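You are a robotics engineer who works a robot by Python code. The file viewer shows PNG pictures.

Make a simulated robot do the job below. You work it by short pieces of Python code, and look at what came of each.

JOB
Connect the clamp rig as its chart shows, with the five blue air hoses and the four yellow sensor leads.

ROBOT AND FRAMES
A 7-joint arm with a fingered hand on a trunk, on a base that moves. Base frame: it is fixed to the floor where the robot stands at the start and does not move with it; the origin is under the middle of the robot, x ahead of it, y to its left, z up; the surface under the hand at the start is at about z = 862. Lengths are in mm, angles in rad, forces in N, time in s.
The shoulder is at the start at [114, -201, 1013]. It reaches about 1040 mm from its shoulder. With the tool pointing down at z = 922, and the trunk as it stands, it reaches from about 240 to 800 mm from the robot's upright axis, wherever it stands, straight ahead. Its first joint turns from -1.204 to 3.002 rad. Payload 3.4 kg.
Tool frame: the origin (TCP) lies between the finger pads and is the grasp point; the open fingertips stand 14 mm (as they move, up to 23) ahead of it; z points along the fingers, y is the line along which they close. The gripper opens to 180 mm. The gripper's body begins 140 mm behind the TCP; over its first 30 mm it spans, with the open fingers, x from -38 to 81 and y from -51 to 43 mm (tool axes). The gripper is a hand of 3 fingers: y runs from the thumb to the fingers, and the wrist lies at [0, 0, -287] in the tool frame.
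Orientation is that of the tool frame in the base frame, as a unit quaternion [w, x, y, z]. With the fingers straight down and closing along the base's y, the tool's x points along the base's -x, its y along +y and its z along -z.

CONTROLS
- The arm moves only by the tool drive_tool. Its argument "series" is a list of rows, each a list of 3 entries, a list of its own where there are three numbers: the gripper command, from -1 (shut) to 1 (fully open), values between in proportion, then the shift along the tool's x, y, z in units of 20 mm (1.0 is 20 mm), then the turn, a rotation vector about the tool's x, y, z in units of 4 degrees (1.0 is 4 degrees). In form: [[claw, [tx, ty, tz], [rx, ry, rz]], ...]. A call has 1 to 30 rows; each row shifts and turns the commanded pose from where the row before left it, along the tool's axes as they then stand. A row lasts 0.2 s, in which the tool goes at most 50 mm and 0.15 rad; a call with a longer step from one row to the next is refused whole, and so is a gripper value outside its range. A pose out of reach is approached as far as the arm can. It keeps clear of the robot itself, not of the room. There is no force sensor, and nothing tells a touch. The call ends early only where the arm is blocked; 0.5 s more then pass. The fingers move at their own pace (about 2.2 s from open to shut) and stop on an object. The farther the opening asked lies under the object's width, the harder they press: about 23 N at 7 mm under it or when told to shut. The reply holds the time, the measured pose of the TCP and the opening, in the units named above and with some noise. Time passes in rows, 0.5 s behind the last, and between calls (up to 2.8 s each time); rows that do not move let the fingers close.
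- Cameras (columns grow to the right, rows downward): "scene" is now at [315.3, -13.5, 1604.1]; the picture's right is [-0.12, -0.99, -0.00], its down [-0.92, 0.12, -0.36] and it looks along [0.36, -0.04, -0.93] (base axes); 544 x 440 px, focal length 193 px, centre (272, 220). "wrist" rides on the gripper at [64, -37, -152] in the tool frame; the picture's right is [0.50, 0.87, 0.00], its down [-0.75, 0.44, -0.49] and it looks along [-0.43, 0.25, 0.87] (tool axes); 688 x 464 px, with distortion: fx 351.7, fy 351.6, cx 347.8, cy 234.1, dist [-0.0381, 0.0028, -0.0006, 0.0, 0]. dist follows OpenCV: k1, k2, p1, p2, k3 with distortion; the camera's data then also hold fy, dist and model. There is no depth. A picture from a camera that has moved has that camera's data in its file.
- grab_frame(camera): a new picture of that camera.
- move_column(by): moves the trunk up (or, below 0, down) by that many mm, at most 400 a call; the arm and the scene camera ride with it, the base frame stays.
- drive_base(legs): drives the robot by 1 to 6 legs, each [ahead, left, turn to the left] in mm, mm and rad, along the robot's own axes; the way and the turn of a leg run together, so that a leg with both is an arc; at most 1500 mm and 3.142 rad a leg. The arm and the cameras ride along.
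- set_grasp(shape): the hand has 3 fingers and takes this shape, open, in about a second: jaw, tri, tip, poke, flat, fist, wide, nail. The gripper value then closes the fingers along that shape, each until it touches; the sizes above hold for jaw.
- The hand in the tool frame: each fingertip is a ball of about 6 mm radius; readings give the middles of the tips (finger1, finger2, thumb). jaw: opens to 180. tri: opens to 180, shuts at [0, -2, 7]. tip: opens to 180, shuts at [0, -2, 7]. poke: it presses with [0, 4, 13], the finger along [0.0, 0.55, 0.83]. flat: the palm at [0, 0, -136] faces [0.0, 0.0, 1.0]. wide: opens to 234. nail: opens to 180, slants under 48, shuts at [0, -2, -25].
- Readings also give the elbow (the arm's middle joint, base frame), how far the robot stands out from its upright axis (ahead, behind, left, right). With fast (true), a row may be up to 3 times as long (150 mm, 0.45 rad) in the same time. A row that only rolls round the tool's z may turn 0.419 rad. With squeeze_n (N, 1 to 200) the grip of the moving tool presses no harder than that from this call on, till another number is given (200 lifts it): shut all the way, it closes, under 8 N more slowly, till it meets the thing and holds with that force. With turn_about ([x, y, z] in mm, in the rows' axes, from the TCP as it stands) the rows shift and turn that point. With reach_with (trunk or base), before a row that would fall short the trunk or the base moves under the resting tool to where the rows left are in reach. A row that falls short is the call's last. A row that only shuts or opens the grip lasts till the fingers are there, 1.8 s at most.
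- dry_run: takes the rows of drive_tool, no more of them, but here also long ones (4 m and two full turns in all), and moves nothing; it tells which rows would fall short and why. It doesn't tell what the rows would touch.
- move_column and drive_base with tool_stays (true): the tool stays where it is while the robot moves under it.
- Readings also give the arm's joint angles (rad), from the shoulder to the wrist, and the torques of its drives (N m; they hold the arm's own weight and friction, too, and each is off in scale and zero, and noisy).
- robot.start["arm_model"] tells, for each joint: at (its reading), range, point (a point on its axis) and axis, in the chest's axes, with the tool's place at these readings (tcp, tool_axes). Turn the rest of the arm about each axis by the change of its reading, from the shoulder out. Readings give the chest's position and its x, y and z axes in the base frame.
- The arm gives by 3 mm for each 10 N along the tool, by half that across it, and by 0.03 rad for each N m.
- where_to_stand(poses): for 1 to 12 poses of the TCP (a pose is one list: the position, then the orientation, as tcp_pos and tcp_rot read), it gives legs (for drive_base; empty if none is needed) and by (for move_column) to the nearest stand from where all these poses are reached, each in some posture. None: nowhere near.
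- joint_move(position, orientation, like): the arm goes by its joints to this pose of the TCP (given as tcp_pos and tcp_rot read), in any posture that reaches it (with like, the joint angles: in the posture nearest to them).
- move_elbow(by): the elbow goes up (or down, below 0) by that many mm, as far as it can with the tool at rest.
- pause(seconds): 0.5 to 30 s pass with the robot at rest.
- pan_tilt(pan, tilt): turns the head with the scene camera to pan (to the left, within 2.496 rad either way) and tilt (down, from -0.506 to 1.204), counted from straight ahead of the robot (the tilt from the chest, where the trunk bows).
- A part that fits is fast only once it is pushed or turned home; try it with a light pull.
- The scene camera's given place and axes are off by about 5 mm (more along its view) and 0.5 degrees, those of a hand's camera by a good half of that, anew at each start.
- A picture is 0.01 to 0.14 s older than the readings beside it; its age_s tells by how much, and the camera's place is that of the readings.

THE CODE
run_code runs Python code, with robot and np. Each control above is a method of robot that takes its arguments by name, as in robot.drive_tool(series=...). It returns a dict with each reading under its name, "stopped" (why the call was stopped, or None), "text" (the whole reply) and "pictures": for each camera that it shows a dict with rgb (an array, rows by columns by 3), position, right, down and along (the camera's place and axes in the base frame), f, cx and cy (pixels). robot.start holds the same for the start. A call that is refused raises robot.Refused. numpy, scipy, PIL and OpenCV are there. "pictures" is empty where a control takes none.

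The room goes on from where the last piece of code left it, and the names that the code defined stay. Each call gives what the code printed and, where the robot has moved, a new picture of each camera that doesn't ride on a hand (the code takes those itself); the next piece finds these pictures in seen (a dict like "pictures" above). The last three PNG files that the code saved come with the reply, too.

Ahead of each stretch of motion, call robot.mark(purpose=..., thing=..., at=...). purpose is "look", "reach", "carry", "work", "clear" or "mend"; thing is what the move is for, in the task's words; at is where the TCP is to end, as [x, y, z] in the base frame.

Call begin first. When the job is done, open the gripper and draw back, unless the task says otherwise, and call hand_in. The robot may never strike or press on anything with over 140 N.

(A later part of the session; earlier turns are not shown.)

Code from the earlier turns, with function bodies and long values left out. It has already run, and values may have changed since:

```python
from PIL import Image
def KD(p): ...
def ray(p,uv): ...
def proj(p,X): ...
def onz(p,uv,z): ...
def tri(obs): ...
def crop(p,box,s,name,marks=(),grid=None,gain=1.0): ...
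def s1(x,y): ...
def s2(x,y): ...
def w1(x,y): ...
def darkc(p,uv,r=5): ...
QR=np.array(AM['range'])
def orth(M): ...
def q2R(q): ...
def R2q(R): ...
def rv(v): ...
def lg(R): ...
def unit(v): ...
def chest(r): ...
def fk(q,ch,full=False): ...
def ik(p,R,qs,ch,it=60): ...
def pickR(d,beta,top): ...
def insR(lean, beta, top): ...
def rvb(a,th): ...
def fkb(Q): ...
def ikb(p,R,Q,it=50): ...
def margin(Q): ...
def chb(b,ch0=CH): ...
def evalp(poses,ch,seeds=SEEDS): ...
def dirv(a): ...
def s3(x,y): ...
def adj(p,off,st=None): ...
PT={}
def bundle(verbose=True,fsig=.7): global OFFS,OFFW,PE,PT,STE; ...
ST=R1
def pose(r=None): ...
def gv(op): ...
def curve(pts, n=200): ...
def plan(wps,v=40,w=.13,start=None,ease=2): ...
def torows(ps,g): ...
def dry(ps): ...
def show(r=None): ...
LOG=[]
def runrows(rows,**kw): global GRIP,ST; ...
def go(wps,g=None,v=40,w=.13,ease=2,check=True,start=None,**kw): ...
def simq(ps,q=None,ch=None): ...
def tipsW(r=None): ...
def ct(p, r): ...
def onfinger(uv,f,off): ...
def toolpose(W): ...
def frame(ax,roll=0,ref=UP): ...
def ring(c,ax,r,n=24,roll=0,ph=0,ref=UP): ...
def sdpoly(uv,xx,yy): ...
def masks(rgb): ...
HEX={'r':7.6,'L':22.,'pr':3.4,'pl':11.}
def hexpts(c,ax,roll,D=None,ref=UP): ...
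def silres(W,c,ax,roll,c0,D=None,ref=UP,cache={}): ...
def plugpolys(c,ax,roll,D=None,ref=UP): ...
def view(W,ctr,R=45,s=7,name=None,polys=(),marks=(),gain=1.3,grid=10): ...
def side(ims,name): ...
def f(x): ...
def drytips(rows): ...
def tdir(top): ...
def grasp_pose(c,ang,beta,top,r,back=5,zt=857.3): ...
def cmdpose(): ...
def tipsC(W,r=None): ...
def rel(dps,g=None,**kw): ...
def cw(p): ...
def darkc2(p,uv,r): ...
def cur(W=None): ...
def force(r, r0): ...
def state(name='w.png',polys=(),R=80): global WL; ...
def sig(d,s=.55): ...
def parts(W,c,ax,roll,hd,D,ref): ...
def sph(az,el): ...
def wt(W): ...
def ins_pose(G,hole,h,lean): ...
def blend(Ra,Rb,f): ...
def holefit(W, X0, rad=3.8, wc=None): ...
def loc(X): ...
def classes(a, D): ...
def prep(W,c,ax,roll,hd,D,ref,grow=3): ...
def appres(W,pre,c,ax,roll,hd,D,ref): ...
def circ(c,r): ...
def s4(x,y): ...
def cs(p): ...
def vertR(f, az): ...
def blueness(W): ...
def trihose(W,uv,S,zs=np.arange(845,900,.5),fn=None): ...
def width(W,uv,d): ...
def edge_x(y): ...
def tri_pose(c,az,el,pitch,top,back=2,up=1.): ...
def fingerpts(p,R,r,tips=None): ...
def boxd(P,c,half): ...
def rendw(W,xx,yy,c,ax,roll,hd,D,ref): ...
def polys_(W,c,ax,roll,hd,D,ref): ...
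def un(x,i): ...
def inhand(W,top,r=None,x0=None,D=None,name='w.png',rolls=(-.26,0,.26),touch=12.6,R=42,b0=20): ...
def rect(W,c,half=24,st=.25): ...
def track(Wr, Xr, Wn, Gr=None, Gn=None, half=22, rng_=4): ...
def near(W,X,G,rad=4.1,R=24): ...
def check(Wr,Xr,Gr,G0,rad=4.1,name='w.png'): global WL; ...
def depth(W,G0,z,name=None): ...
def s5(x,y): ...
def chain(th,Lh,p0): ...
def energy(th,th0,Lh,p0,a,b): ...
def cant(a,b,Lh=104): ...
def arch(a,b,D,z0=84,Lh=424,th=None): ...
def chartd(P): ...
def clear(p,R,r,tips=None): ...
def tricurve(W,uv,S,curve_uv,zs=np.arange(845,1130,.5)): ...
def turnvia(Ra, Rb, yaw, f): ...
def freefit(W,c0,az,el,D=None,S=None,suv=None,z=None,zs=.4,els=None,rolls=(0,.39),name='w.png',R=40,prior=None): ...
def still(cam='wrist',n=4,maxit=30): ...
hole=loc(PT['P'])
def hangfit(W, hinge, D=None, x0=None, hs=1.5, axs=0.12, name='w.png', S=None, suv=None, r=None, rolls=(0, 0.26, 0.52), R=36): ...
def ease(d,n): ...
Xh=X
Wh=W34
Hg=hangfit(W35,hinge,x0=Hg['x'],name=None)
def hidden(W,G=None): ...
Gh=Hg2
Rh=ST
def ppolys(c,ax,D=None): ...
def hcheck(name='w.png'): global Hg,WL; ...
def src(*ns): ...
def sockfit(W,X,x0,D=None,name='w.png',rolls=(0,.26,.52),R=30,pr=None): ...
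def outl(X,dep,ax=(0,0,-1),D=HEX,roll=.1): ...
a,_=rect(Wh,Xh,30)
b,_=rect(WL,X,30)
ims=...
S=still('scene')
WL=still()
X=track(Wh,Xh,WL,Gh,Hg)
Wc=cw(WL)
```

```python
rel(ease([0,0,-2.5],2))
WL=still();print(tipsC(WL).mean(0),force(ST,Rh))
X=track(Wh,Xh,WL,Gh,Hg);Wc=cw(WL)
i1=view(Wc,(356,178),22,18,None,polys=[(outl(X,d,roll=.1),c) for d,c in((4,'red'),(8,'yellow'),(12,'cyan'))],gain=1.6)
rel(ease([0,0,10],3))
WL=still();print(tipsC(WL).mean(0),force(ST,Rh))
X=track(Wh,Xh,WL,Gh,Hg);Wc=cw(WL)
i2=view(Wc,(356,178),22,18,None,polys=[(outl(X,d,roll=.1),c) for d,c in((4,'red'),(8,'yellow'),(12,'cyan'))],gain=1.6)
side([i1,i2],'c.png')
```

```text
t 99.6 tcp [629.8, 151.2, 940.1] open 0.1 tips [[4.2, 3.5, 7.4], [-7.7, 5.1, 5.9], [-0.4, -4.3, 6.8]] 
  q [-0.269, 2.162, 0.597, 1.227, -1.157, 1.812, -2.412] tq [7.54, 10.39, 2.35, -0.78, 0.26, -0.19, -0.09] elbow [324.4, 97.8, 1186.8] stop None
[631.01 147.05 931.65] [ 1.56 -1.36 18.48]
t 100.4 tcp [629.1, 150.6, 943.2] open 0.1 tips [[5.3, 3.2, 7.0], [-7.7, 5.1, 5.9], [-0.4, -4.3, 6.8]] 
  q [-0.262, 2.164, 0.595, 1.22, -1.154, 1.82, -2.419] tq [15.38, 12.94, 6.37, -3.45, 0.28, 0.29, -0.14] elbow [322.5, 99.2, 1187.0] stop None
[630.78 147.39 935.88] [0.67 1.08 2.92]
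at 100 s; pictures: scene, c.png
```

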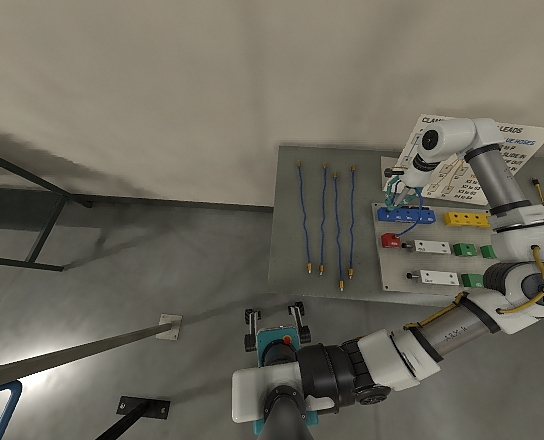

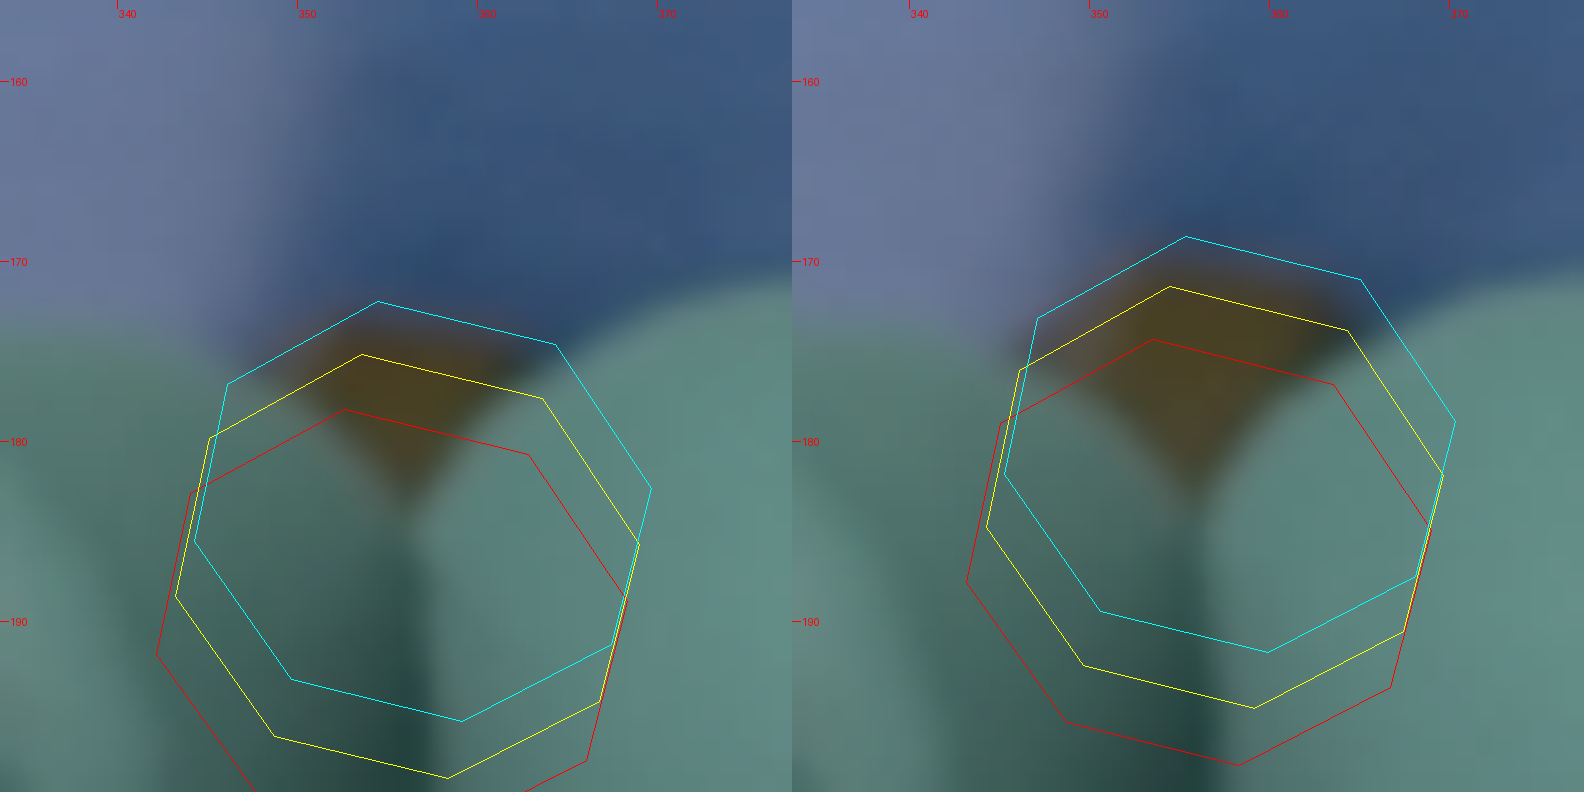

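```python
rel(ease([0,0,7],3))
WL=still();print(tipsC(WL).mean(0),force(ST,Rh))
X=track(Wh,Xh,WL,Gh,Hg);Wc=cw(WL)
i2=view(Wc,(356,178),22,18,'c.png',polys=[(outl(X,d,roll=.1),c) for d,c in((4,'red'),(8,'yellow'),(12,'cyan'))],gain=1.6)
Image.fromarray(WL['rgb']).resize((1376,928),Image.LANCZOS).save('a.png')
```

```text
t 101.6 tcp [630.0, 149.5, 948.0] open 0.1 tips [[4.3, 2.5, 7.5], [-8.2, 5.4, 7.0], [-0.3, -5.1, 8.2]] 
  q [-0.251, 2.164, 0.593, 1.22, -1.152, 1.831, -2.419] tq [17.82, 16.07, 9.0, -4.69, 0.77, 0.37, -0.16] elbow [321.3, 98.0, 1189.4] stop None
[627.97 145.7  939.91] [-0.32  0.3  -4.35]
at 102 s; pictures: scene, c.png, a.png
```

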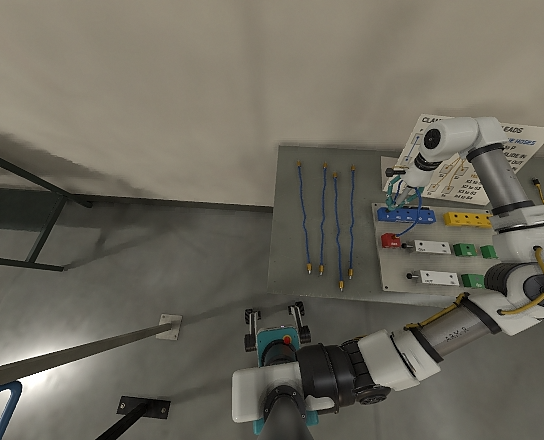

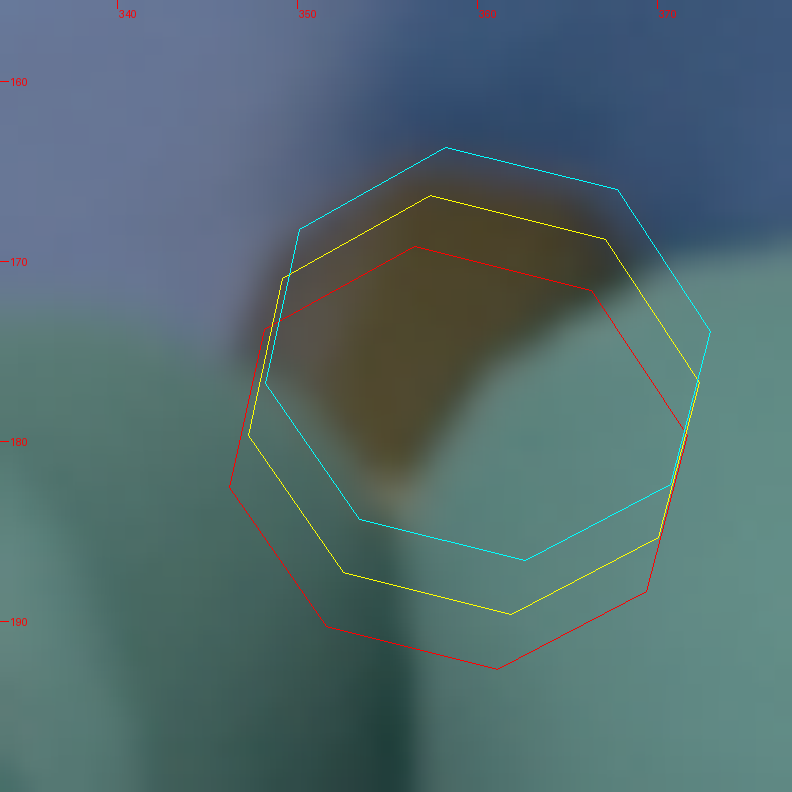

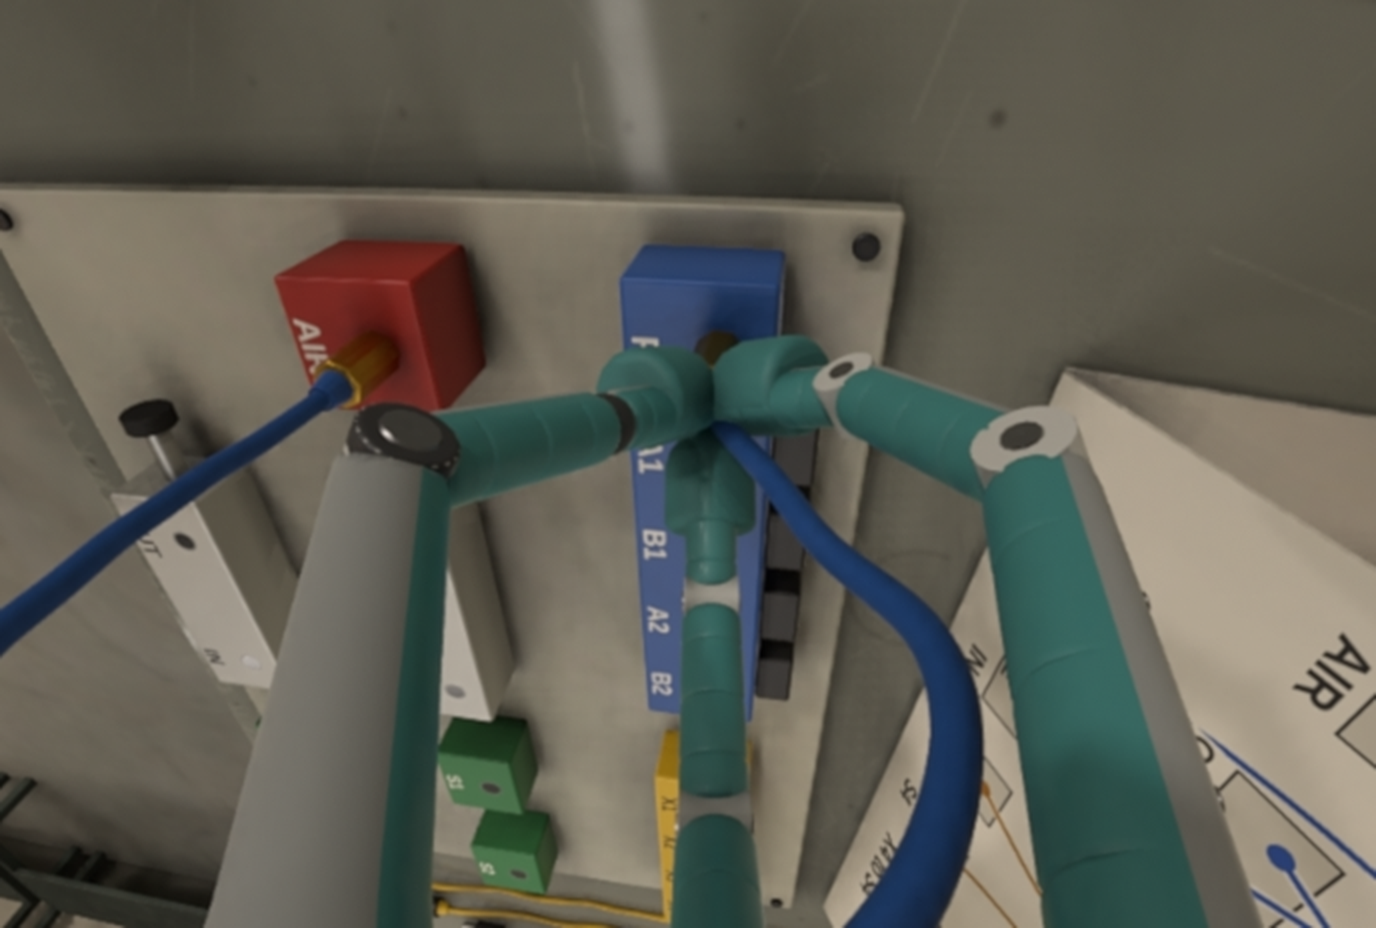

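```python
robot.mark(purpose='clear',thing='blue hose AIR to P',at=[590,240,1140])
p,R=pose()
rel([[0,0,-1.5],[0,0,-1]],g=gv(20))
p,R=pose()
go([((630,166,985),R),((620,205,1060),R),((590,240,1140),R)],g=lambda f:gv(40+45*min(1,f*1.6)),v=35)
WL=still();S=still('scene')
Image.fromarray(WL['rgb']).resize((1376,928),Image.LANCZOS).save('a.png')
crop(S,(250,110,544,330),4,'b.png',gain=1.2)
```

```text
t 102.6 tcp [629.7, 149.8, 944.1] open 20.6 tips [[15.0, 7.6, 7.8], [-14.7, 9.3, 8.4], [0.2, -16.7, 7.0]] 
  q [-0.253, 2.162, 0.592, 1.225, -1.154, 1.826, -2.416] tq [17.3, 15.59, 8.01, -4.41, 0.72, 0.27, -0.14] elbow [321.0, 98.2, 1186.4] stop None
t 105.0 tcp [589.7, 239.5, 1140.0] open 84.6 tips [[41.2, 25.3, 7.8], [-41.8, 25.0, 8.7], [-0.7, -49.1, 6.7]] 
  q [-0.009, 2.536, 0.363, 1.051, -0.778, 2.018, -2.473] tq [15.95, 11.59, 5.55, -6.45, 0.6, 0.42, -0.16] elbow [299.7, 197.7, 1306.4] stop None
  rows 9 err [-0.3 -0.5  0. ] [0. 0. 0.]
at 106 s; pictures: scene, a.png, b.png
```

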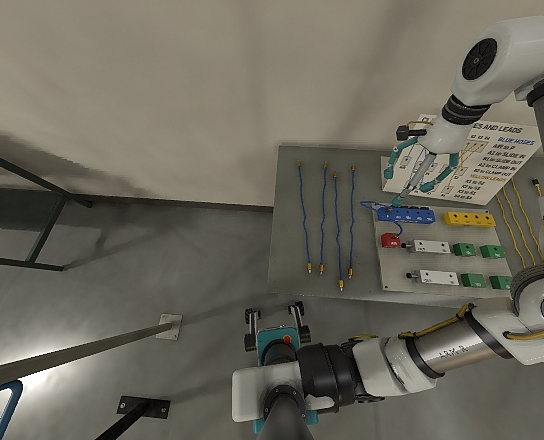

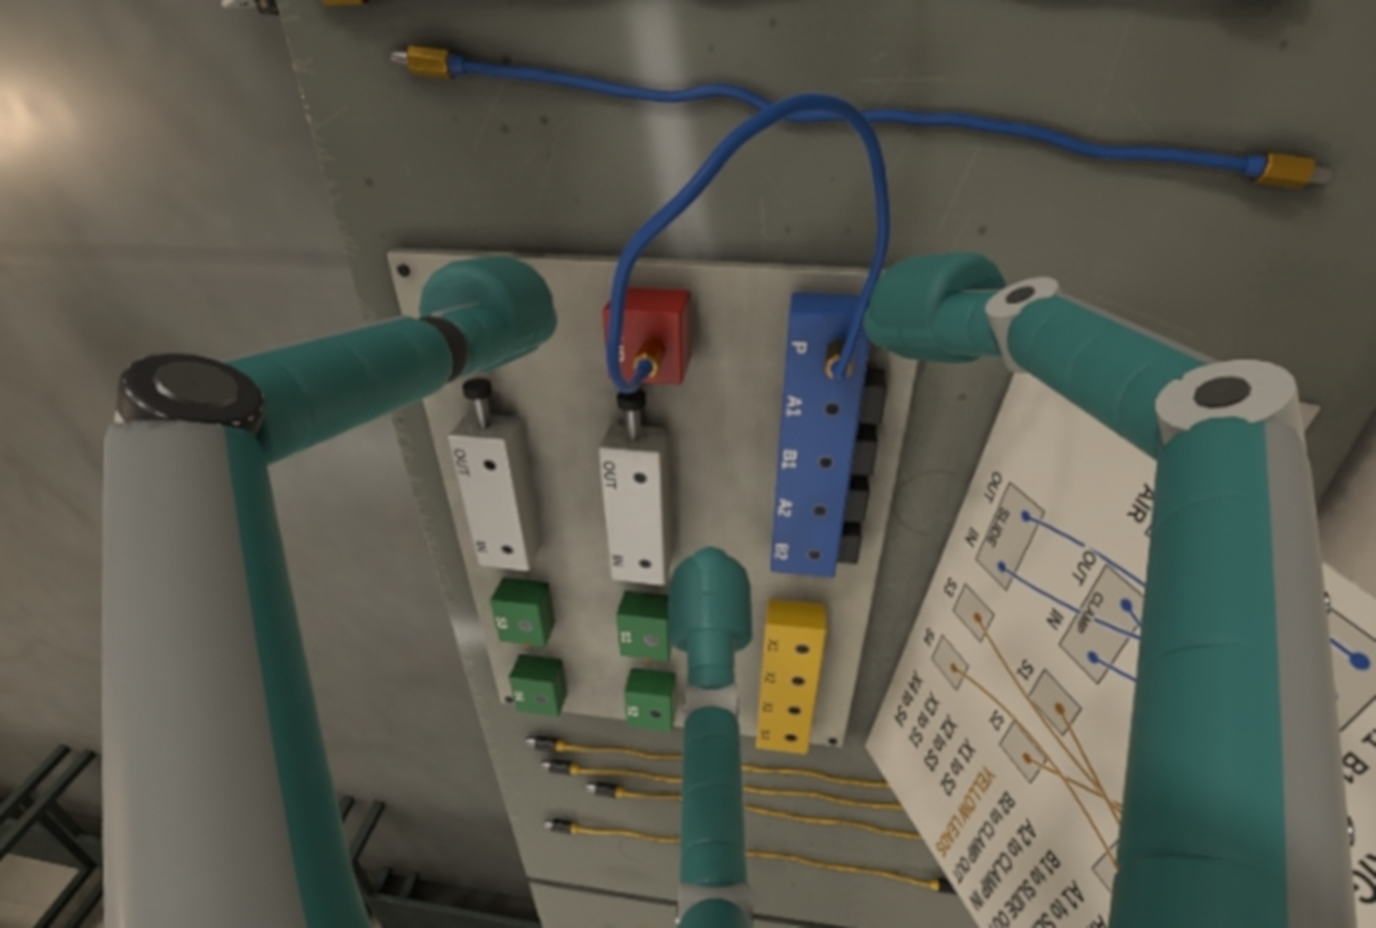

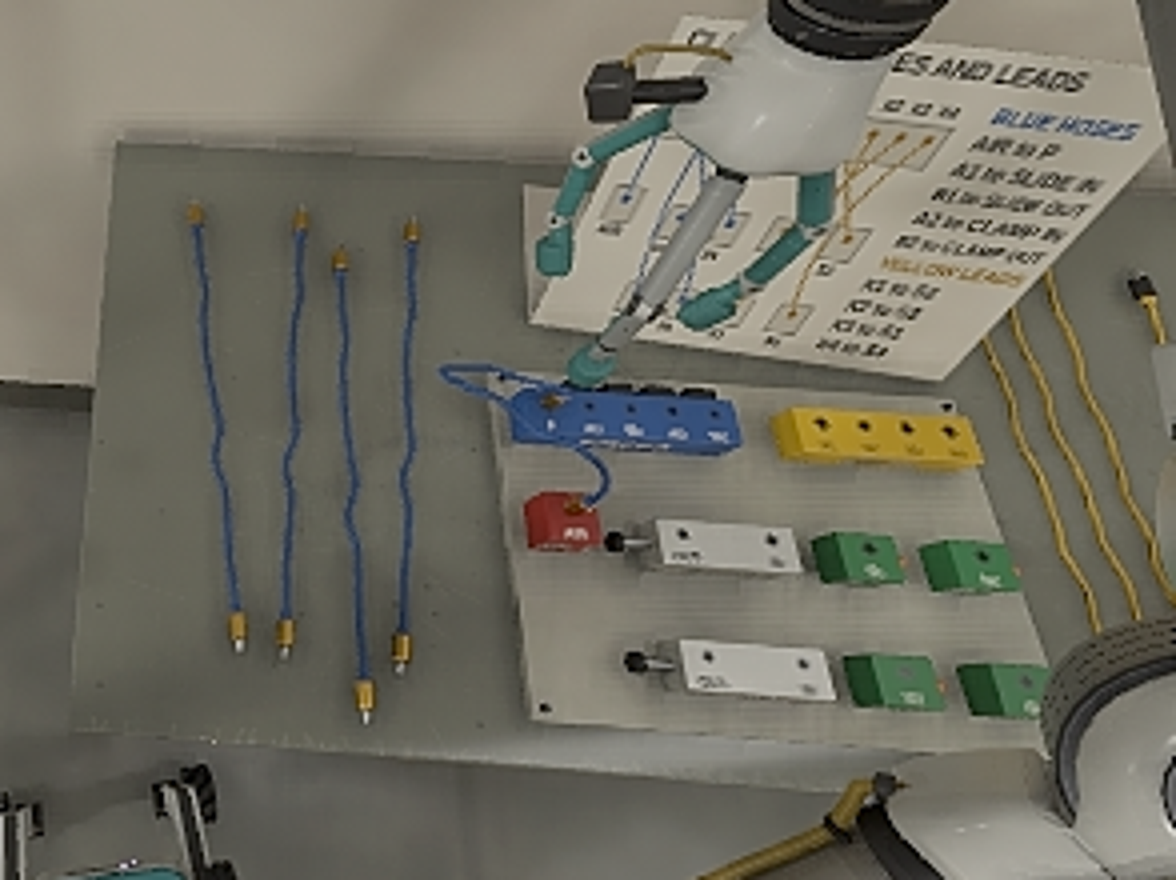

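```python
W37,S37=WL,S;Wc=cw(WL);Sc=cs(S)
cv=[(397.5,234),(401,227.5),(393.7,220),(380,213.7),(372.5,208),(361,203),(368.7,201.7),(382.5,206),(388.7,209)]
for uv,seg in [((312,193),cv[:3]),((306,175),cv[:4]),((315,125),cv[1:5]),((345,100),cv[2:6]),((380,62),cv[3:6]),((408,51),cv[4:7]),((435,70),cv[5:]),((441,110),cv[5:]),((432,150),cv[5:])]:
    print(uv,tricurve(Wc,uv,Sc,seg))
print(list(PT.keys()))
for k in PT:
    print(k,loc(PT[k]))
n2=onz(Wc,(214,31),858);f2=onz(Wc,(643,85),858);print(n2,f2)
```

```text
(312, 193) (array([521.24, 170.87, 987.5 ]), np.float64(0.02))
(306, 175) (array([ 530.18,  206.19, 1023.  ]), np.float64(0.02))
(315, 125) (array([ 548.79,  252.29, 1039.5 ]), np.float64(0.03))
(345, 100) (array([ 570.41,  265.89, 1029.5 ]), np.float64(0.04))
(380, 62) (array([ 595.2 ,  286.93, 1016.5 ]), np.float64(0.01))
(408, 51) (array([614.21, 289.76, 994.  ]), np.float64(0.47))
(435, 70) (array([636.67, 267.81, 949.  ]), np.float64(0.72))
(441, 110) (array([643.83, 231.16, 940.5 ]), np.float64(0.03))
(432, 150) (array([637.81, 185.77, 923.5 ]), np.float64(0.03))
['A1', 'A2', 'AIR', 'B1', 'B2', 'CIN', 'COUT', 'P', 'S1', 'S2', 'S3', 'S4', 'SIN', 'SOUT', 'X1', 'X2', 'X3', 'X4', 'f1', 'f2', 'f3', 'f4', 'f5', 'n1', 'n2', 'n3', 'n4', 'n5', 'scFL', 'scNL', 'scNR', 'stA', 'stB', 'stC', 'stD']
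A1 [621.68 104.5  896.69]
A2 [614.17  24.62 896.69]
AIR [515.02 150.16 903.14]
B1 [617.88  64.63 896.71]
B2 [610.34 -15.12 896.67]
CIN [483.12 -28.57 897.03]
COUT [490.85  51.31 896.98]
P [625.32 144.26 896.7 ]
S1 [ 474.74 -118.27  893.21]
S2 [ 465.39 -217.77  893.22]
S3 [ 365.23 -107.99  893.23]
S4 [ 355.69 -207.89  893.21]
SIN [373.54 -18.32 897.03]
SOUT [380.98  61.35 897.03]
X1 [ 600.57 -119.85  892.58]
X2 [ 596.87 -159.77  892.57]
X3 [ 593.06 -199.72  892.59]
X4 [ 589.34 -239.61  892.58]
f1 [817.4  156.64 858.54]
f2 [860.01 225.49 858.54]
f3 [823.02 312.89 858.53]
f4 [877.86 350.88 858.53]
f5 [889.33 470.71 858.54]
n1 [360.23 256.14 858.53]
n2 [396.67 306.48 858.52]
n3 [356.05 352.81 858.53]
n4 [413.23 418.75 858.54]
n5 [420.54 462.34 858.52]
scFL [669.41 164.19 863.66]
scNL [342.23 194.84 863.69]
scNR [ 299.98 -252.51  863.69]
stA [324.18 213.76 852.29]
stB [330.39 248.61 852.3 ]
stC [429.72 271.3  852.29]
stD [455.18 274.05 852.31]
[396.51 312.15 858.  ] [857.92 225.77 858.  ]
at 106 s; pictures: none, as the robot has not moved
```

```python
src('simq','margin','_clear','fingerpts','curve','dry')
ch=chest(ST)
n2=loc(PT['n2'])
poses={'pinch':grasp_pose(n2,170,61,'F1',15.1,back=-1,zt=857.8),'edge':tri_pose([255,330,835],170,-38,61,'F1'),
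'high':(np.array([180,230,1290.]),insR(-130,10,'F1')),'high2':(np.array([200,200,1290.]),insR(-90,20,'F1')),'mid':(np.array([420,120,1150.]),insR(-60,20,'F1')),'A1':(np.array([622,104,925.]),insR(-50,20,'F1')),'A1b':(np.array([622,104,925.]),insR(-20,20,'F1')),
'g2':(np.array([240,125,810.]),insR(180,0,'F1')),'g2b':(np.array([240,125,810.]),insR(180,20,'F1')),'SIN':(np.array([374,-18,925.]),insR(200,20,'F1')),'B2':(np.array([610,-15,925.]),insR(-20,20,'F1')),'g5':(np.array([230,-90,810.]),insR(195,10,'F1'))}
sc,Q,el=evalp(list(poses.values()),ch)
for k,a,b,c in zip(poses,sc,Q,el): print(k,round(a,2),b,c.round(0))
print(clear(*poses['pinch'],15.1),clear(*poses['pinch'],24))
```

```text
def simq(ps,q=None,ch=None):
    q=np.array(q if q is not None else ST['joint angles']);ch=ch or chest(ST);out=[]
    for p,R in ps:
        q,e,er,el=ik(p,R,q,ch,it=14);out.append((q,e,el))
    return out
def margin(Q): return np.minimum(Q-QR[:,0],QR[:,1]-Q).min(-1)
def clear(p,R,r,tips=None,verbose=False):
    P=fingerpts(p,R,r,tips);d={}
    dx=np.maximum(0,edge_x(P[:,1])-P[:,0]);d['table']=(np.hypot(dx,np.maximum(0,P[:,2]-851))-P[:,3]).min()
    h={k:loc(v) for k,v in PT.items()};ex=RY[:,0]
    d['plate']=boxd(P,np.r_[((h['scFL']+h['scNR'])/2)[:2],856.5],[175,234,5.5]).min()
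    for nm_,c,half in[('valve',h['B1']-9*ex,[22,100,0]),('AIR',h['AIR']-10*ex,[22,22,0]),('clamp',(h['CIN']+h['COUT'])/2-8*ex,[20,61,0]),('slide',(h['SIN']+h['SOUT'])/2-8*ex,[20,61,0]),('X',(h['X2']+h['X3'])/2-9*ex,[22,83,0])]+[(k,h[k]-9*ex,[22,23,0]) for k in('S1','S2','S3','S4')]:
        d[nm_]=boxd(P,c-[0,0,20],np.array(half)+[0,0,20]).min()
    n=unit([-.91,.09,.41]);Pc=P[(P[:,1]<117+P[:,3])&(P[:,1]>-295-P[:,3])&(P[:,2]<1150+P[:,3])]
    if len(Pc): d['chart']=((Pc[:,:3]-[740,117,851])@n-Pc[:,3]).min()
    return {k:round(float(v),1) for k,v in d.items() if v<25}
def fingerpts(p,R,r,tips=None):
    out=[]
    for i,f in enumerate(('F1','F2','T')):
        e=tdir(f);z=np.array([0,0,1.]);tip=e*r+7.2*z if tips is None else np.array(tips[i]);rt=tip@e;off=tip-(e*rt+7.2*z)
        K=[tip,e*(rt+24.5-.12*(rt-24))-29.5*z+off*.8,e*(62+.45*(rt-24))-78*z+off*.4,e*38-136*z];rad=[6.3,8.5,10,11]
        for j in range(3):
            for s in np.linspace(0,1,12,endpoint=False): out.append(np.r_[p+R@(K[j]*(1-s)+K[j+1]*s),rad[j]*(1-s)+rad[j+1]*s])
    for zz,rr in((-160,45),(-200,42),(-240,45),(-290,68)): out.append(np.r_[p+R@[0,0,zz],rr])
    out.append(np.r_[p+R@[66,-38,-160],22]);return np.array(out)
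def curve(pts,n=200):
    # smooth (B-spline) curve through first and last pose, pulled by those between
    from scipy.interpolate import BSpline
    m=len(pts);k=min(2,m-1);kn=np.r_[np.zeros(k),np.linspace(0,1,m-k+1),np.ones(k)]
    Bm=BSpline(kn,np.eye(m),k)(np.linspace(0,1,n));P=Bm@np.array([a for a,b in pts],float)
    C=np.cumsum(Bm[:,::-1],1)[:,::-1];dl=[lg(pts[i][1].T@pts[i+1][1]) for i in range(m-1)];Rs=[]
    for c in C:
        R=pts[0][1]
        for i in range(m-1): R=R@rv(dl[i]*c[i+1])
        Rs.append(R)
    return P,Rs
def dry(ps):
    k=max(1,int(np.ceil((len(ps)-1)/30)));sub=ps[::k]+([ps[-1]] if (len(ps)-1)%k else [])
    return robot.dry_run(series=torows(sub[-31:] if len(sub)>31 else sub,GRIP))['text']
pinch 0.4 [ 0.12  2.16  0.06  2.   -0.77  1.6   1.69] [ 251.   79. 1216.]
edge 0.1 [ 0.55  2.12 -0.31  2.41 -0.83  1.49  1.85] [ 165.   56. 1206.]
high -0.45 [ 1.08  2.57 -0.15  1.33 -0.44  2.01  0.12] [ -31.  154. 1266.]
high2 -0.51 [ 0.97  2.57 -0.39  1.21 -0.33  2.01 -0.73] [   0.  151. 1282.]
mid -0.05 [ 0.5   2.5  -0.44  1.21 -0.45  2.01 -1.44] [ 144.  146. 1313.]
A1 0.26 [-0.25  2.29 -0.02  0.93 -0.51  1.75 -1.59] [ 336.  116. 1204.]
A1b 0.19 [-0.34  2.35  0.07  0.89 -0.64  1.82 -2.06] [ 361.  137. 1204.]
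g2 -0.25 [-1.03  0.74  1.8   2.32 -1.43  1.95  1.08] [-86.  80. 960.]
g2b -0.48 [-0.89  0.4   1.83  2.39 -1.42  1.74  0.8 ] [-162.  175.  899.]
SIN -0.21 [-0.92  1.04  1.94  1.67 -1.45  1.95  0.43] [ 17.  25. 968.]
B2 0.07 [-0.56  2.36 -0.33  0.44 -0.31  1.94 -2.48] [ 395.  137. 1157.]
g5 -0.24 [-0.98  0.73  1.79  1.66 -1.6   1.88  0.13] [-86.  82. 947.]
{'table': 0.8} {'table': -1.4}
at 106 s; pictures: none, as the robot has not moved
```

```python
print(QR)
print([ (l['chest position'],l['chest axes'][0],l['trunk travel left (down, up)']) for l in LOG[:1]+LOG[-1:]])
poses={'pinch2':grasp_pose(n2,170,61,'F1',15.1,back=-1,zt=857.8),'edge2':tri_pose([255,330,835],170,-38,61,'F1'),
'pinch5':grasp_pose(loc(PT['n5']),181,61,'F1',15.1,back=-1,zt=857.8),'edge5':tri_pose([265,462,835],181,-38,61,'F1'),
'high':(np.array([200,200,1290.]),insR(-130,10,'F1')),'highb':(np.array([200,200,1290.]),insR(-130,-20,'F1')),'mid':(np.array([420,120,1150.]),insR(-60,20,'F1')),'A1':(np.array([622,104,925.]),insR(-50,20,'F1')),
'g2':(np.array([240,125,810.]),insR(180,0,'F1')),'SIN':(np.array([374,-18,925.]),insR(200,20,'F1')),'CIN':(np.array([483,-28,925.]),insR(200,20,'F1')),'B2':(np.array([610,-15,925.]),insR(-20,20,'F1')),'g5':(np.array([230,-90,810.]),insR(195,0,'F1'))}
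print(list(poses))
for dz in (0,100,200,300):
  for dy in (0,-150,-300):
    c2=(ch[0]+[0,dy,dz],ch[1]);sc,Q,el=evalp(list(poses.values()),c2);print(dz,dy,sc.round(2))
def R2q(R):
    from scipy.spatial.transform import Rotation as Ro
    x,y,z,w=Ro.from_matrix(R).as_quat();return [w,x,y,z]
L=[list(map(float,p))+list(map(float,R2q(R))) for p,R in poses.values()]
print(robot.where_to_stand(poses=L[:12])['text'])
```

```text
[[-1.15  2.97]
 [-0.4   2.57]
 [-2.57  2.57]
 [ 0.03  2.51]
 [-2.86  2.86]
 [-2.01  2.01]
 [-3.    3.  ]]
[([103.8, 580.0, 1019.0], [0.941, 0.1067, -0.3212], [-125.0, 417.0]), ([103.4, 582.0, 1016.9], [0.9404, 0.1063, -0.3231], [-125.0, 417.0])]
['pinch2', 'edge2', 'pinch5', 'edge5', 'high', 'highb', 'mid', 'A1', 'g2', 'SIN', 'CIN', 'B2', 'g5']
0 0 [ 0.4   0.1   0.21  0.12 -0.42 -0.62 -0.05  0.26 -0.25 -0.21 -0.13  0.07 -0.22]
0 -150 [ 0.29  0.07 -0.09 -0.1  -0.27 -0.75  0.05  0.34 -0.52 -0.22 -0.1   0.22 -0.23]
0 -300 [-0.01 -0.09 -0.54 -0.54 -0.04 -0.64  0.2   0.26 -0.41 -0.1   0.18  0.23 -0.36]
100 0 [ 0.49  0.11  0.2   0.12 -0.19 -0.39  0.15  0.41  0.13  0.23  0.28  0.26  0.2 ]
100 -150 [ 0.28  0.07 -0.1  -0.13 -0.06 -0.3   0.25  0.43 -0.27  0.22  0.31  0.36  0.17]
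100 -300 [-0.03 -0.13 -0.55 -0.57  0.19 -0.09  0.39  0.29 -0.52 -0.04  0.22  0.31 -0.12]
200 0 [ 0.53  0.19  0.15  0.16 -0.03 -0.15 -0.34  0.48  0.21  0.38  0.45  0.38  0.36]
200 -150 [ 0.22  0.17 -0.14 -0.18  0.09 -0.05  0.42  0.43 -0.19  0.28  0.48  0.41  0.33]
200 -300 [-0.06 -0.16 -0.61 -0.65  0.28  0.01  0.44  0.27 -0.34 -0.11  0.18  0.31 -0.02]
300 0 [ 0.39  0.35  0.07  0.06 -0.17  0.03 -0.05  0.38  0.34  0.53  0.64  0.14  0.47]
300 -150 [ 0.13  0.06 -0.27 -0.36  0.02  0.04  0.15  0.36  0.04  0.33  0.54  0.36  0.45]
300 -300 [-0.17 -0.36 -0.73 -0.79  0.01  0.    0.33  0.21 -0.09 -0.03  0.24  0.26  0.14]
legs: [[75.0, -75.0, 0.0]]
by: 200.0
at 106 s; pictures: scene
```

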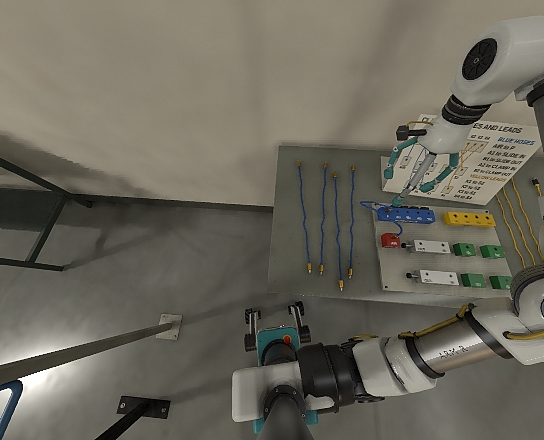

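```python
robot.mark(purpose='reach',thing='second blue hose',at=[590,240,1140])
ST=robot.move_column(by=240,tool_stays=True);show();print({k:ST[k] for k in ST if 'chest' in k or 'trunk' in k or 'robot' in k or 'head' in k})
ch=chest(ST);sc,Q,el=evalp(list(poses.values()),ch)
for k,a,b,c in zip(poses,sc,Q,el): print(k,round(a,2),b,c.round(0))
```

```text
t 110.0 tcp [589.3, 238.3, 1138.8] open 84.6 tips [[41.2, 25.3, 7.8], [-41.8, 25.0, 8.7], [-0.7, -49.1, 6.7]] 
  q [-0.62, 2.471, 0.302, 1.265, -0.791, 1.513, -2.372] tq [21.48, 10.86, 6.53, -6.14, 0.73, 0.41, -0.16] elbow [290.8, 174.1, 1485.3] stop None
{'trunk travel left (down, up)': [-365.0, 177.0], 'robot x, y, heading': [3.5, 578.1, 0.109], 'chest position': [16.7, 569.9, 1258.3], 'chest axes': [[0.9933, 0.1109, -0.0316], [-0.1108, 0.9938, 0.005], [0.032, -0.0015, 0.9995]], 'head pan, tilt': [-0.126, 1.196]}
pinch2 0.17 [-0.98  2.34  0.22  1.7  -0.77  1.1   1.5 ] [ 329.  132. 1375.]
edge2 0.39 [ 0.69  1.3  -1.07  2.04 -1.52  1.61  2.02] [ 186.   25. 1163.]
pinch5 -0.09 [-1.15  2.57  0.56  1.61 -0.77  1.15  1.66] [ 391.  216. 1358.]
edge5 -0.02 [-1.15  2.57  0.48  2.03 -0.97  0.87  1.95] [ 391.  214. 1357.]
high 0.16 [ 1.12  2.37 -0.49  2.07 -0.75  1.85  0.36] [-136.   74. 1405.]
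highb 0.06 [ 0.62  2.45 -0.14  2.11 -0.84  1.95  0.48] [ -53.  113. 1519.]
mid 0.42 [ 0.07  2.15 -0.35  1.49 -0.69  1.58 -1.23] [ 113.   51. 1458.]
A1 -0.14 [-1.15  2.43 -0.12  0.69  0.01  1.45 -1.81] [ 360.  154. 1338.]
g2 0.28 [-0.87  0.73  0.88  2.18 -2.08  1.69  1.06] [-114.   82. 1072.]
SIN 0.39 [-0.71  0.9   1.13  1.7  -1.8   1.61  0.35] [ -45.   44. 1087.]
CIN 0.56 [-0.53  1.17  0.81  1.44 -1.73  1.45  0.4 ] [  46.    9. 1137.]
B2 -0.8 [-1.15  2.29 -0.3   0.03  0.31  1.93 -2.49] [ 325.  109. 1323.]
g5 0.33 [-0.82  0.79  1.11  1.59 -2.06  1.66  0.23] [ -91.   65. 1080.]
at 110 s; pictures: scene
```

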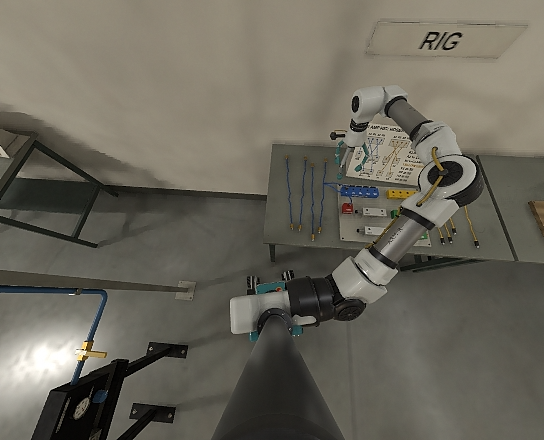

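```python
S=still('scene');S38=S;crop(S,(200,120,544,340),4,'b.png',gain=1.6,grid=20)
base=np.array([3.5,578.1,0])
def chest_at(dx,dy,dh,ch=ch,base=base):
    Rz=rv([0,0,dh]);return (base+[dx,dy,0]+Rz@(ch[0]-base),Rz@ch[1])
print(list(poses))
res=[]
for dh in (0,.25):
  for dx in (0,60,120):
    for dy in (0,-80,-160):
        sc,Q,el=evalp(list(poses.values()),chest_at(dx,dy,dh));print(dh,dx,dy,sc.round(2))
```

```text
['pinch2', 'edge2', 'pinch5', 'edge5', 'high', 'highb', 'mid', 'A1', 'g2', 'SIN', 'CIN', 'B2', 'g5']
0 0 0 [ 0.17  0.39 -0.09 -0.02  0.16  0.06  0.42 -0.14  0.28  0.39  0.56 -0.8   0.33]
0 0 -80 [ 0.09  0.1  -0.29 -0.25  0.22  0.08  0.46  0.02  0.18  0.4   0.56 -0.26  0.31]
0 0 -160 [ 0.   -0.02 -0.5  -0.47  0.24  0.13  0.5   0.05  0.07  0.37  0.6  -0.07  0.28]
0 60 0 [ 0.26  0.31 -0.01 -0.04 -0.57 -0.   -0.19  0.16  0.22  0.34  0.58 -0.14  0.3 ]
0 60 -80 [ 0.15  0.1  -0.23 -0.27  0.11  0.02  0.42  0.21  0.07  0.34  0.46  0.09  0.27]
0 60 -160 [ 0.04 -0.05 -0.44 -0.49  0.17  0.11  0.5   0.2  -0.08  0.27  0.48  0.15  0.24]
0 120 0 [ 0.34  0.17  0.02 -0.1  -0.58 -0.12 -0.22  0.38  0.19  0.29  0.38  0.21  0.26]
0 120 -80 [ 0.19  0.14 -0.19 -0.34 -0.02 -0.06 -0.11  0.39  0.    0.29  0.39  0.31  0.23]
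0 120 -160 [ 0.06 -0.13 -0.42 -0.54  0.13  0.08  0.4   0.35 -0.22  0.19  0.38  0.33  0.21]
0.25 0 0 [ 0.55  0.36  0.15  0.13 -0.79 -0.09 -0.33  0.27  0.21  0.29  0.37 -0.26  0.26]
0.25 0 -80 [ 0.34  0.32  0.04  0.01  0.03 -0.02 -0.16  0.37  0.13  0.3   0.38  0.18  0.23]
0.25 0 -160 [ 0.2   0.13 -0.14 -0.19  0.17  0.05 -0.06  0.37 -0.02  0.31  0.39  0.28  0.21]
0.25 60 0 [ 0.54  0.21  0.19  0.22 -0.66 -0.26 -0.41  0.56  0.19  0.26  0.33  0.36  0.22]
0.25 60 -80 [ 0.45  0.17  0.06 -0.04 -0.08 -0.1  -0.21  0.66  0.05  0.26  0.33  0.55  0.21]
0.25 60 -160 [ 0.24  0.09 -0.11 -0.26  0.08  0.02 -0.08  0.63 -0.15  0.25  0.34  0.62  0.2 ]
0.25 120 0 [ 0.26  0.07  0.21  0.08 -0.51 -0.45 -0.49  0.2   0.18  0.22  0.29  0.14  0.2 ]
0.25 120 -80 [ 0.33  0.03  0.07 -0.17 -0.2  -0.17 -0.27  0.27  0.02  0.22  0.29  0.14  0.2 ]
0.25 120 -160 [ 0.26  0.06 -0.11 -0.36  0.07  0.05 -0.08  0.4  -0.23  0.21  0.3   0.19  0.19]
at 110 s; pictures: b.png
```

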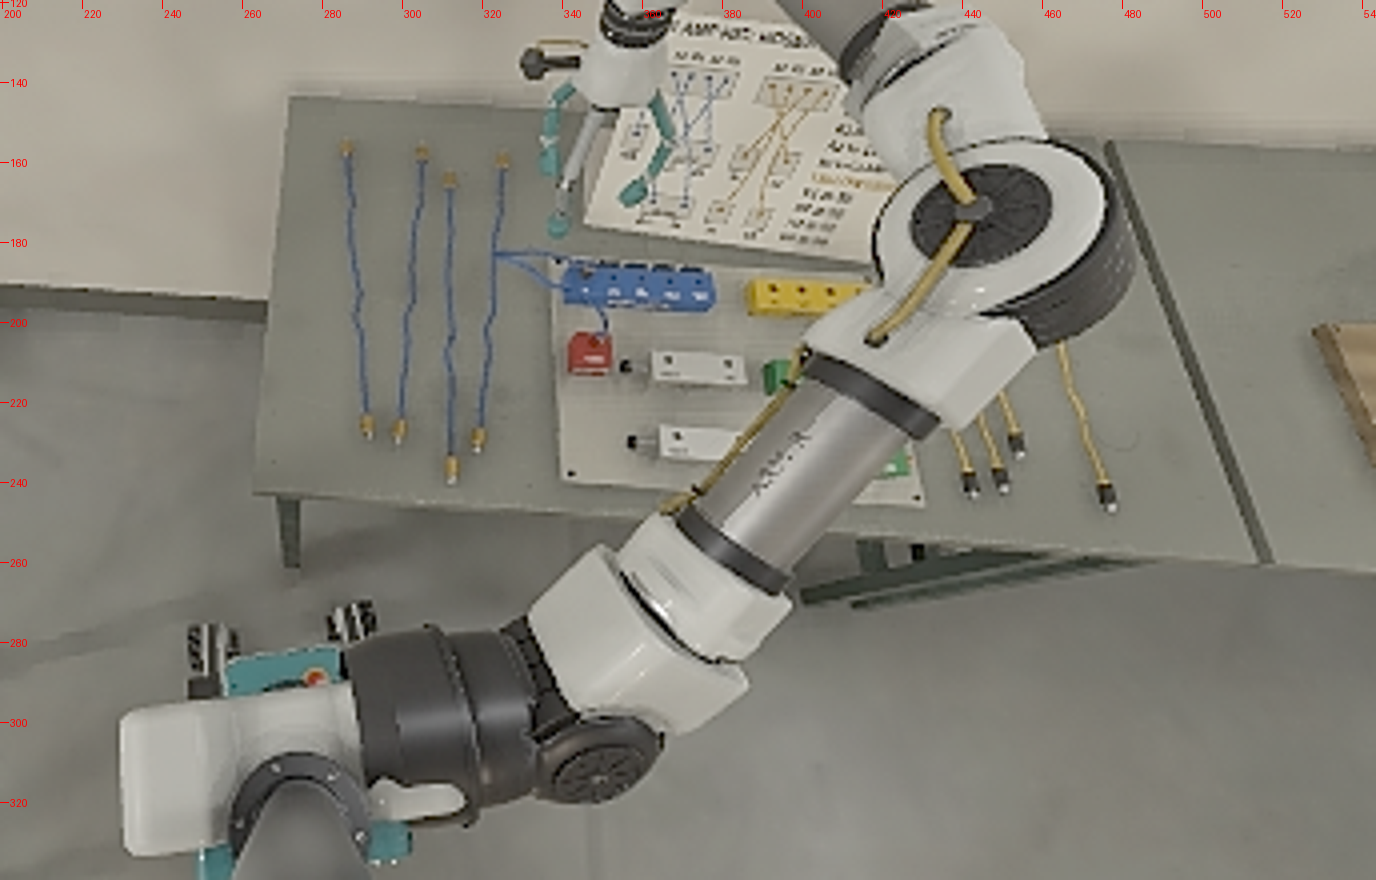

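```python
print('leg',onz(cs(S38),(272,261),0),'wheels',onz(cs(S38),(290,270),100),onz(cs(S38),(252,276),100),onz(cs(S38),(275,282),250))
for st in ((30,-50,.2),(60,-40,.08)):
    c2=chest_at(*st);print(st);sc,Q,el=evalp(list(poses.values()),c2);print(sc.round(2))
    for pos in ((200,230,1290),(200,130,1290),(250,230,1290),(150,130,1290)):
        P_=[(np.array(pos,float),pickR(dirv(az),pt,'F1')) for pt in (30,60,90,110) for az in (170,210,250,290)]
        sc,Q,el=evalp(P_,c2);print(pos,sc.round(1).reshape(4,4).tolist())
```

```text
leg [369.63 581.36   0.  ] wheels [270.98 421.71 100.  ] [225.16 758.77 100.  ] [162.07 557.86 250.  ]
(30, -50, 0.2)
[ 0.39  0.27  0.06  0.01 -0.01 -0.04 -0.18  0.4   0.15  0.29  0.37  0.18  0.23]
(200, 230, 1290) [[0.1, -0.1, -0.1, -0.2], [-0.1, -0.1, -0.0, -0.0], [0.0, -0.0, -0.0, -0.0], [0.0, -0.3, -0.3, -0.3]]
(200, 130, 1290) [[0.3, -0.2, -0.2, -0.2], [0.2, -0.2, -0.1, -0.1], [-0.1, -0.1, -0.1, -0.1], [-0.1, -0.8, -0.8, -0.8]]
(250, 230, 1290) [[-0.0, -0.1, -0.1, -0.1], [-0.0, -0.0, 0.0, 0.1], [0.1, 0.1, 0.1, 0.1], [0.1, -0.4, -0.3, -0.3]]
(150, 130, 1290) [[0.3, -0.3, -0.3, -0.4], [0.3, -0.3, -0.3, -0.3], [-0.3, -0.7, -0.3, -0.3], [-0.2, -0.7, -0.7, -0.2]]
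(60, -40, 0.08)
[ 0.29  0.25  0.   -0.08  0.   -0.02 -0.18  0.3   0.15  0.31  0.4   0.21  0.25]
(200, 230, 1290) [[0.1, -0.1, -0.1, -0.2], [-0.0, -0.0, -0.0, 0.0], [0.0, 0.0, 0.0, 0.0], [0.1, -0.3, -0.3, -0.3]]
(200, 130, 1290) [[0.3, -0.2, -0.1, -0.2], [-0.1, -0.1, -0.1, -0.0], [-0.0, -0.0, -0.0, -0.0], [0.0, -0.8, -0.7, -0.7]]
(250, 230, 1290) [[-0.1, -0.1, -0.1, -0.1], [0.0, -0.0, 0.0, 0.1], [0.1, 0.1, 0.1, 0.1], [0.2, -0.3, -0.3, -0.3]]
(150, 130, 1290) [[0.3, -0.2, -0.3, -0.3], [0.3, -0.2, -0.2, -0.2], [-0.2, -0.2, -0.2, -0.2], [-0.2, -0.8, -0.7, -0.6]]
at 110 s; pictures: none, as the robot has not moved
```

```python
def PR(az,pt): return pickR(dirv(az),pt,'F1')
def hosepath(y0,az0,sock):
    sx,sy=sock[:2]
    return [((255,y0,838),PR(az0,65)),((275,y0-25,1000),PR(185,75)),((265,y0-70,1200),PR(215,85)),((245,min(y0-110,280),1310),PR(245,90)),((240,sy+30,1280),PR(275,92)),((330,sy,1150),PR(295,98)),((sx-60,sy,1060),PR(305,105)),((sx,sy,925),PR(305,108))]
PA=hosepath(328,170,loc(PT['A1']));PB=hosepath(462,181,loc(PT['B2']))
PA=[(np.array(a,float),b) for a,b in PA];PB=[(np.array(a,float),b) for a,b in PB]
ex=[poses[k] for k in('pinch2','pinch5','g2','g5','SIN')]
for st in ((0,0,0),(60,0,0),(60,-40,.08),(30,-50,.2),(0,-60,.25),(70,0,.08),(40,-20,.15),(0,-20,.3),(-30,-60,.4)):
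    c2=chest_at(*st);sc,Q,el=evalp(PA+PB+ex,c2);print(st,sc[:8].round(2),sc[8:16].round(2),sc[16:].round(2))
```

```text
(0, 0, 0) [ 0.41  0.21  0.29  0.17  0.18 -0.2   0.4  -0.03] [-0.01  0.19  0.23  0.2   0.16 -0.27  0.35 -0.52] [ 0.17 -0.09  0.28  0.33  0.39]
(60, 0, 0) [ 0.25  0.05  0.17  0.08  0.09 -0.27  0.52  0.21] [-0.05  0.03  0.1   0.13  0.1  -0.42  0.48  0.24] [ 0.26 -0.01  0.22  0.3   0.34]
(60, -40, 0.08) [ 0.19 -0.03  0.1   0.06  0.04 -0.28  0.55  0.36] [-0.11  0.02  0.08  0.12  0.02 -0.47  0.49  0.26] [0.29 0.   0.15 0.25 0.31]
(30, -50, 0.2) [ 0.21  0.    0.11  0.03 -0.04 -0.33  0.1   0.48] [ 0.    0.04  0.1   0.1  -0.02 -0.51 -0.01  0.37] [0.39 0.06 0.15 0.23 0.29]
(0, -60, 0.25) [ 0.26  0.06  0.15  0.05  0.02 -0.33  0.11  0.44] [ 0.03  0.1   0.14  0.12 -0.01 -0.5  -0.01  0.3 ] [0.39 0.06 0.17 0.24 0.3 ]
(70, 0, 0.08) [ 0.19 -0.02 -0.32  0.01  0.01 -0.37  0.55  0.38] [-0.01 -0.07  0.05  0.06  0.01 -0.52  0.46  0.23] [0.38 0.06 0.2  0.26 0.31]
(40, -20, 0.15) [ 0.22  0.01 -0.29  0.02  0.01 -0.36  0.55  0.4 ] [ 0.01  0.01  0.08  0.08  0.   -0.51  0.44  0.23] [0.39 0.06 0.2  0.25 0.3 ]
(0, -20, 0.3) [ 0.26  0.02 -0.43 -0.01 -0.04 -0.43  0.    0.56] [ 0.12  0.04  0.11  0.04 -0.08 -0.54 -0.07  0.22] [0.65 0.16 0.19 0.23 0.28]
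(-30, -60, 0.4) [ 0.27  0.05 -0.38  0.   -0.06 -0.42 -0.02  0.59] [ 0.14  0.09  0.14  0.07 -0.15 -0.53 -0.1   0.48] [0.54 0.17 0.19 0.21 0.28]
at 110 s; pictures: none, as the robot has not moved
```

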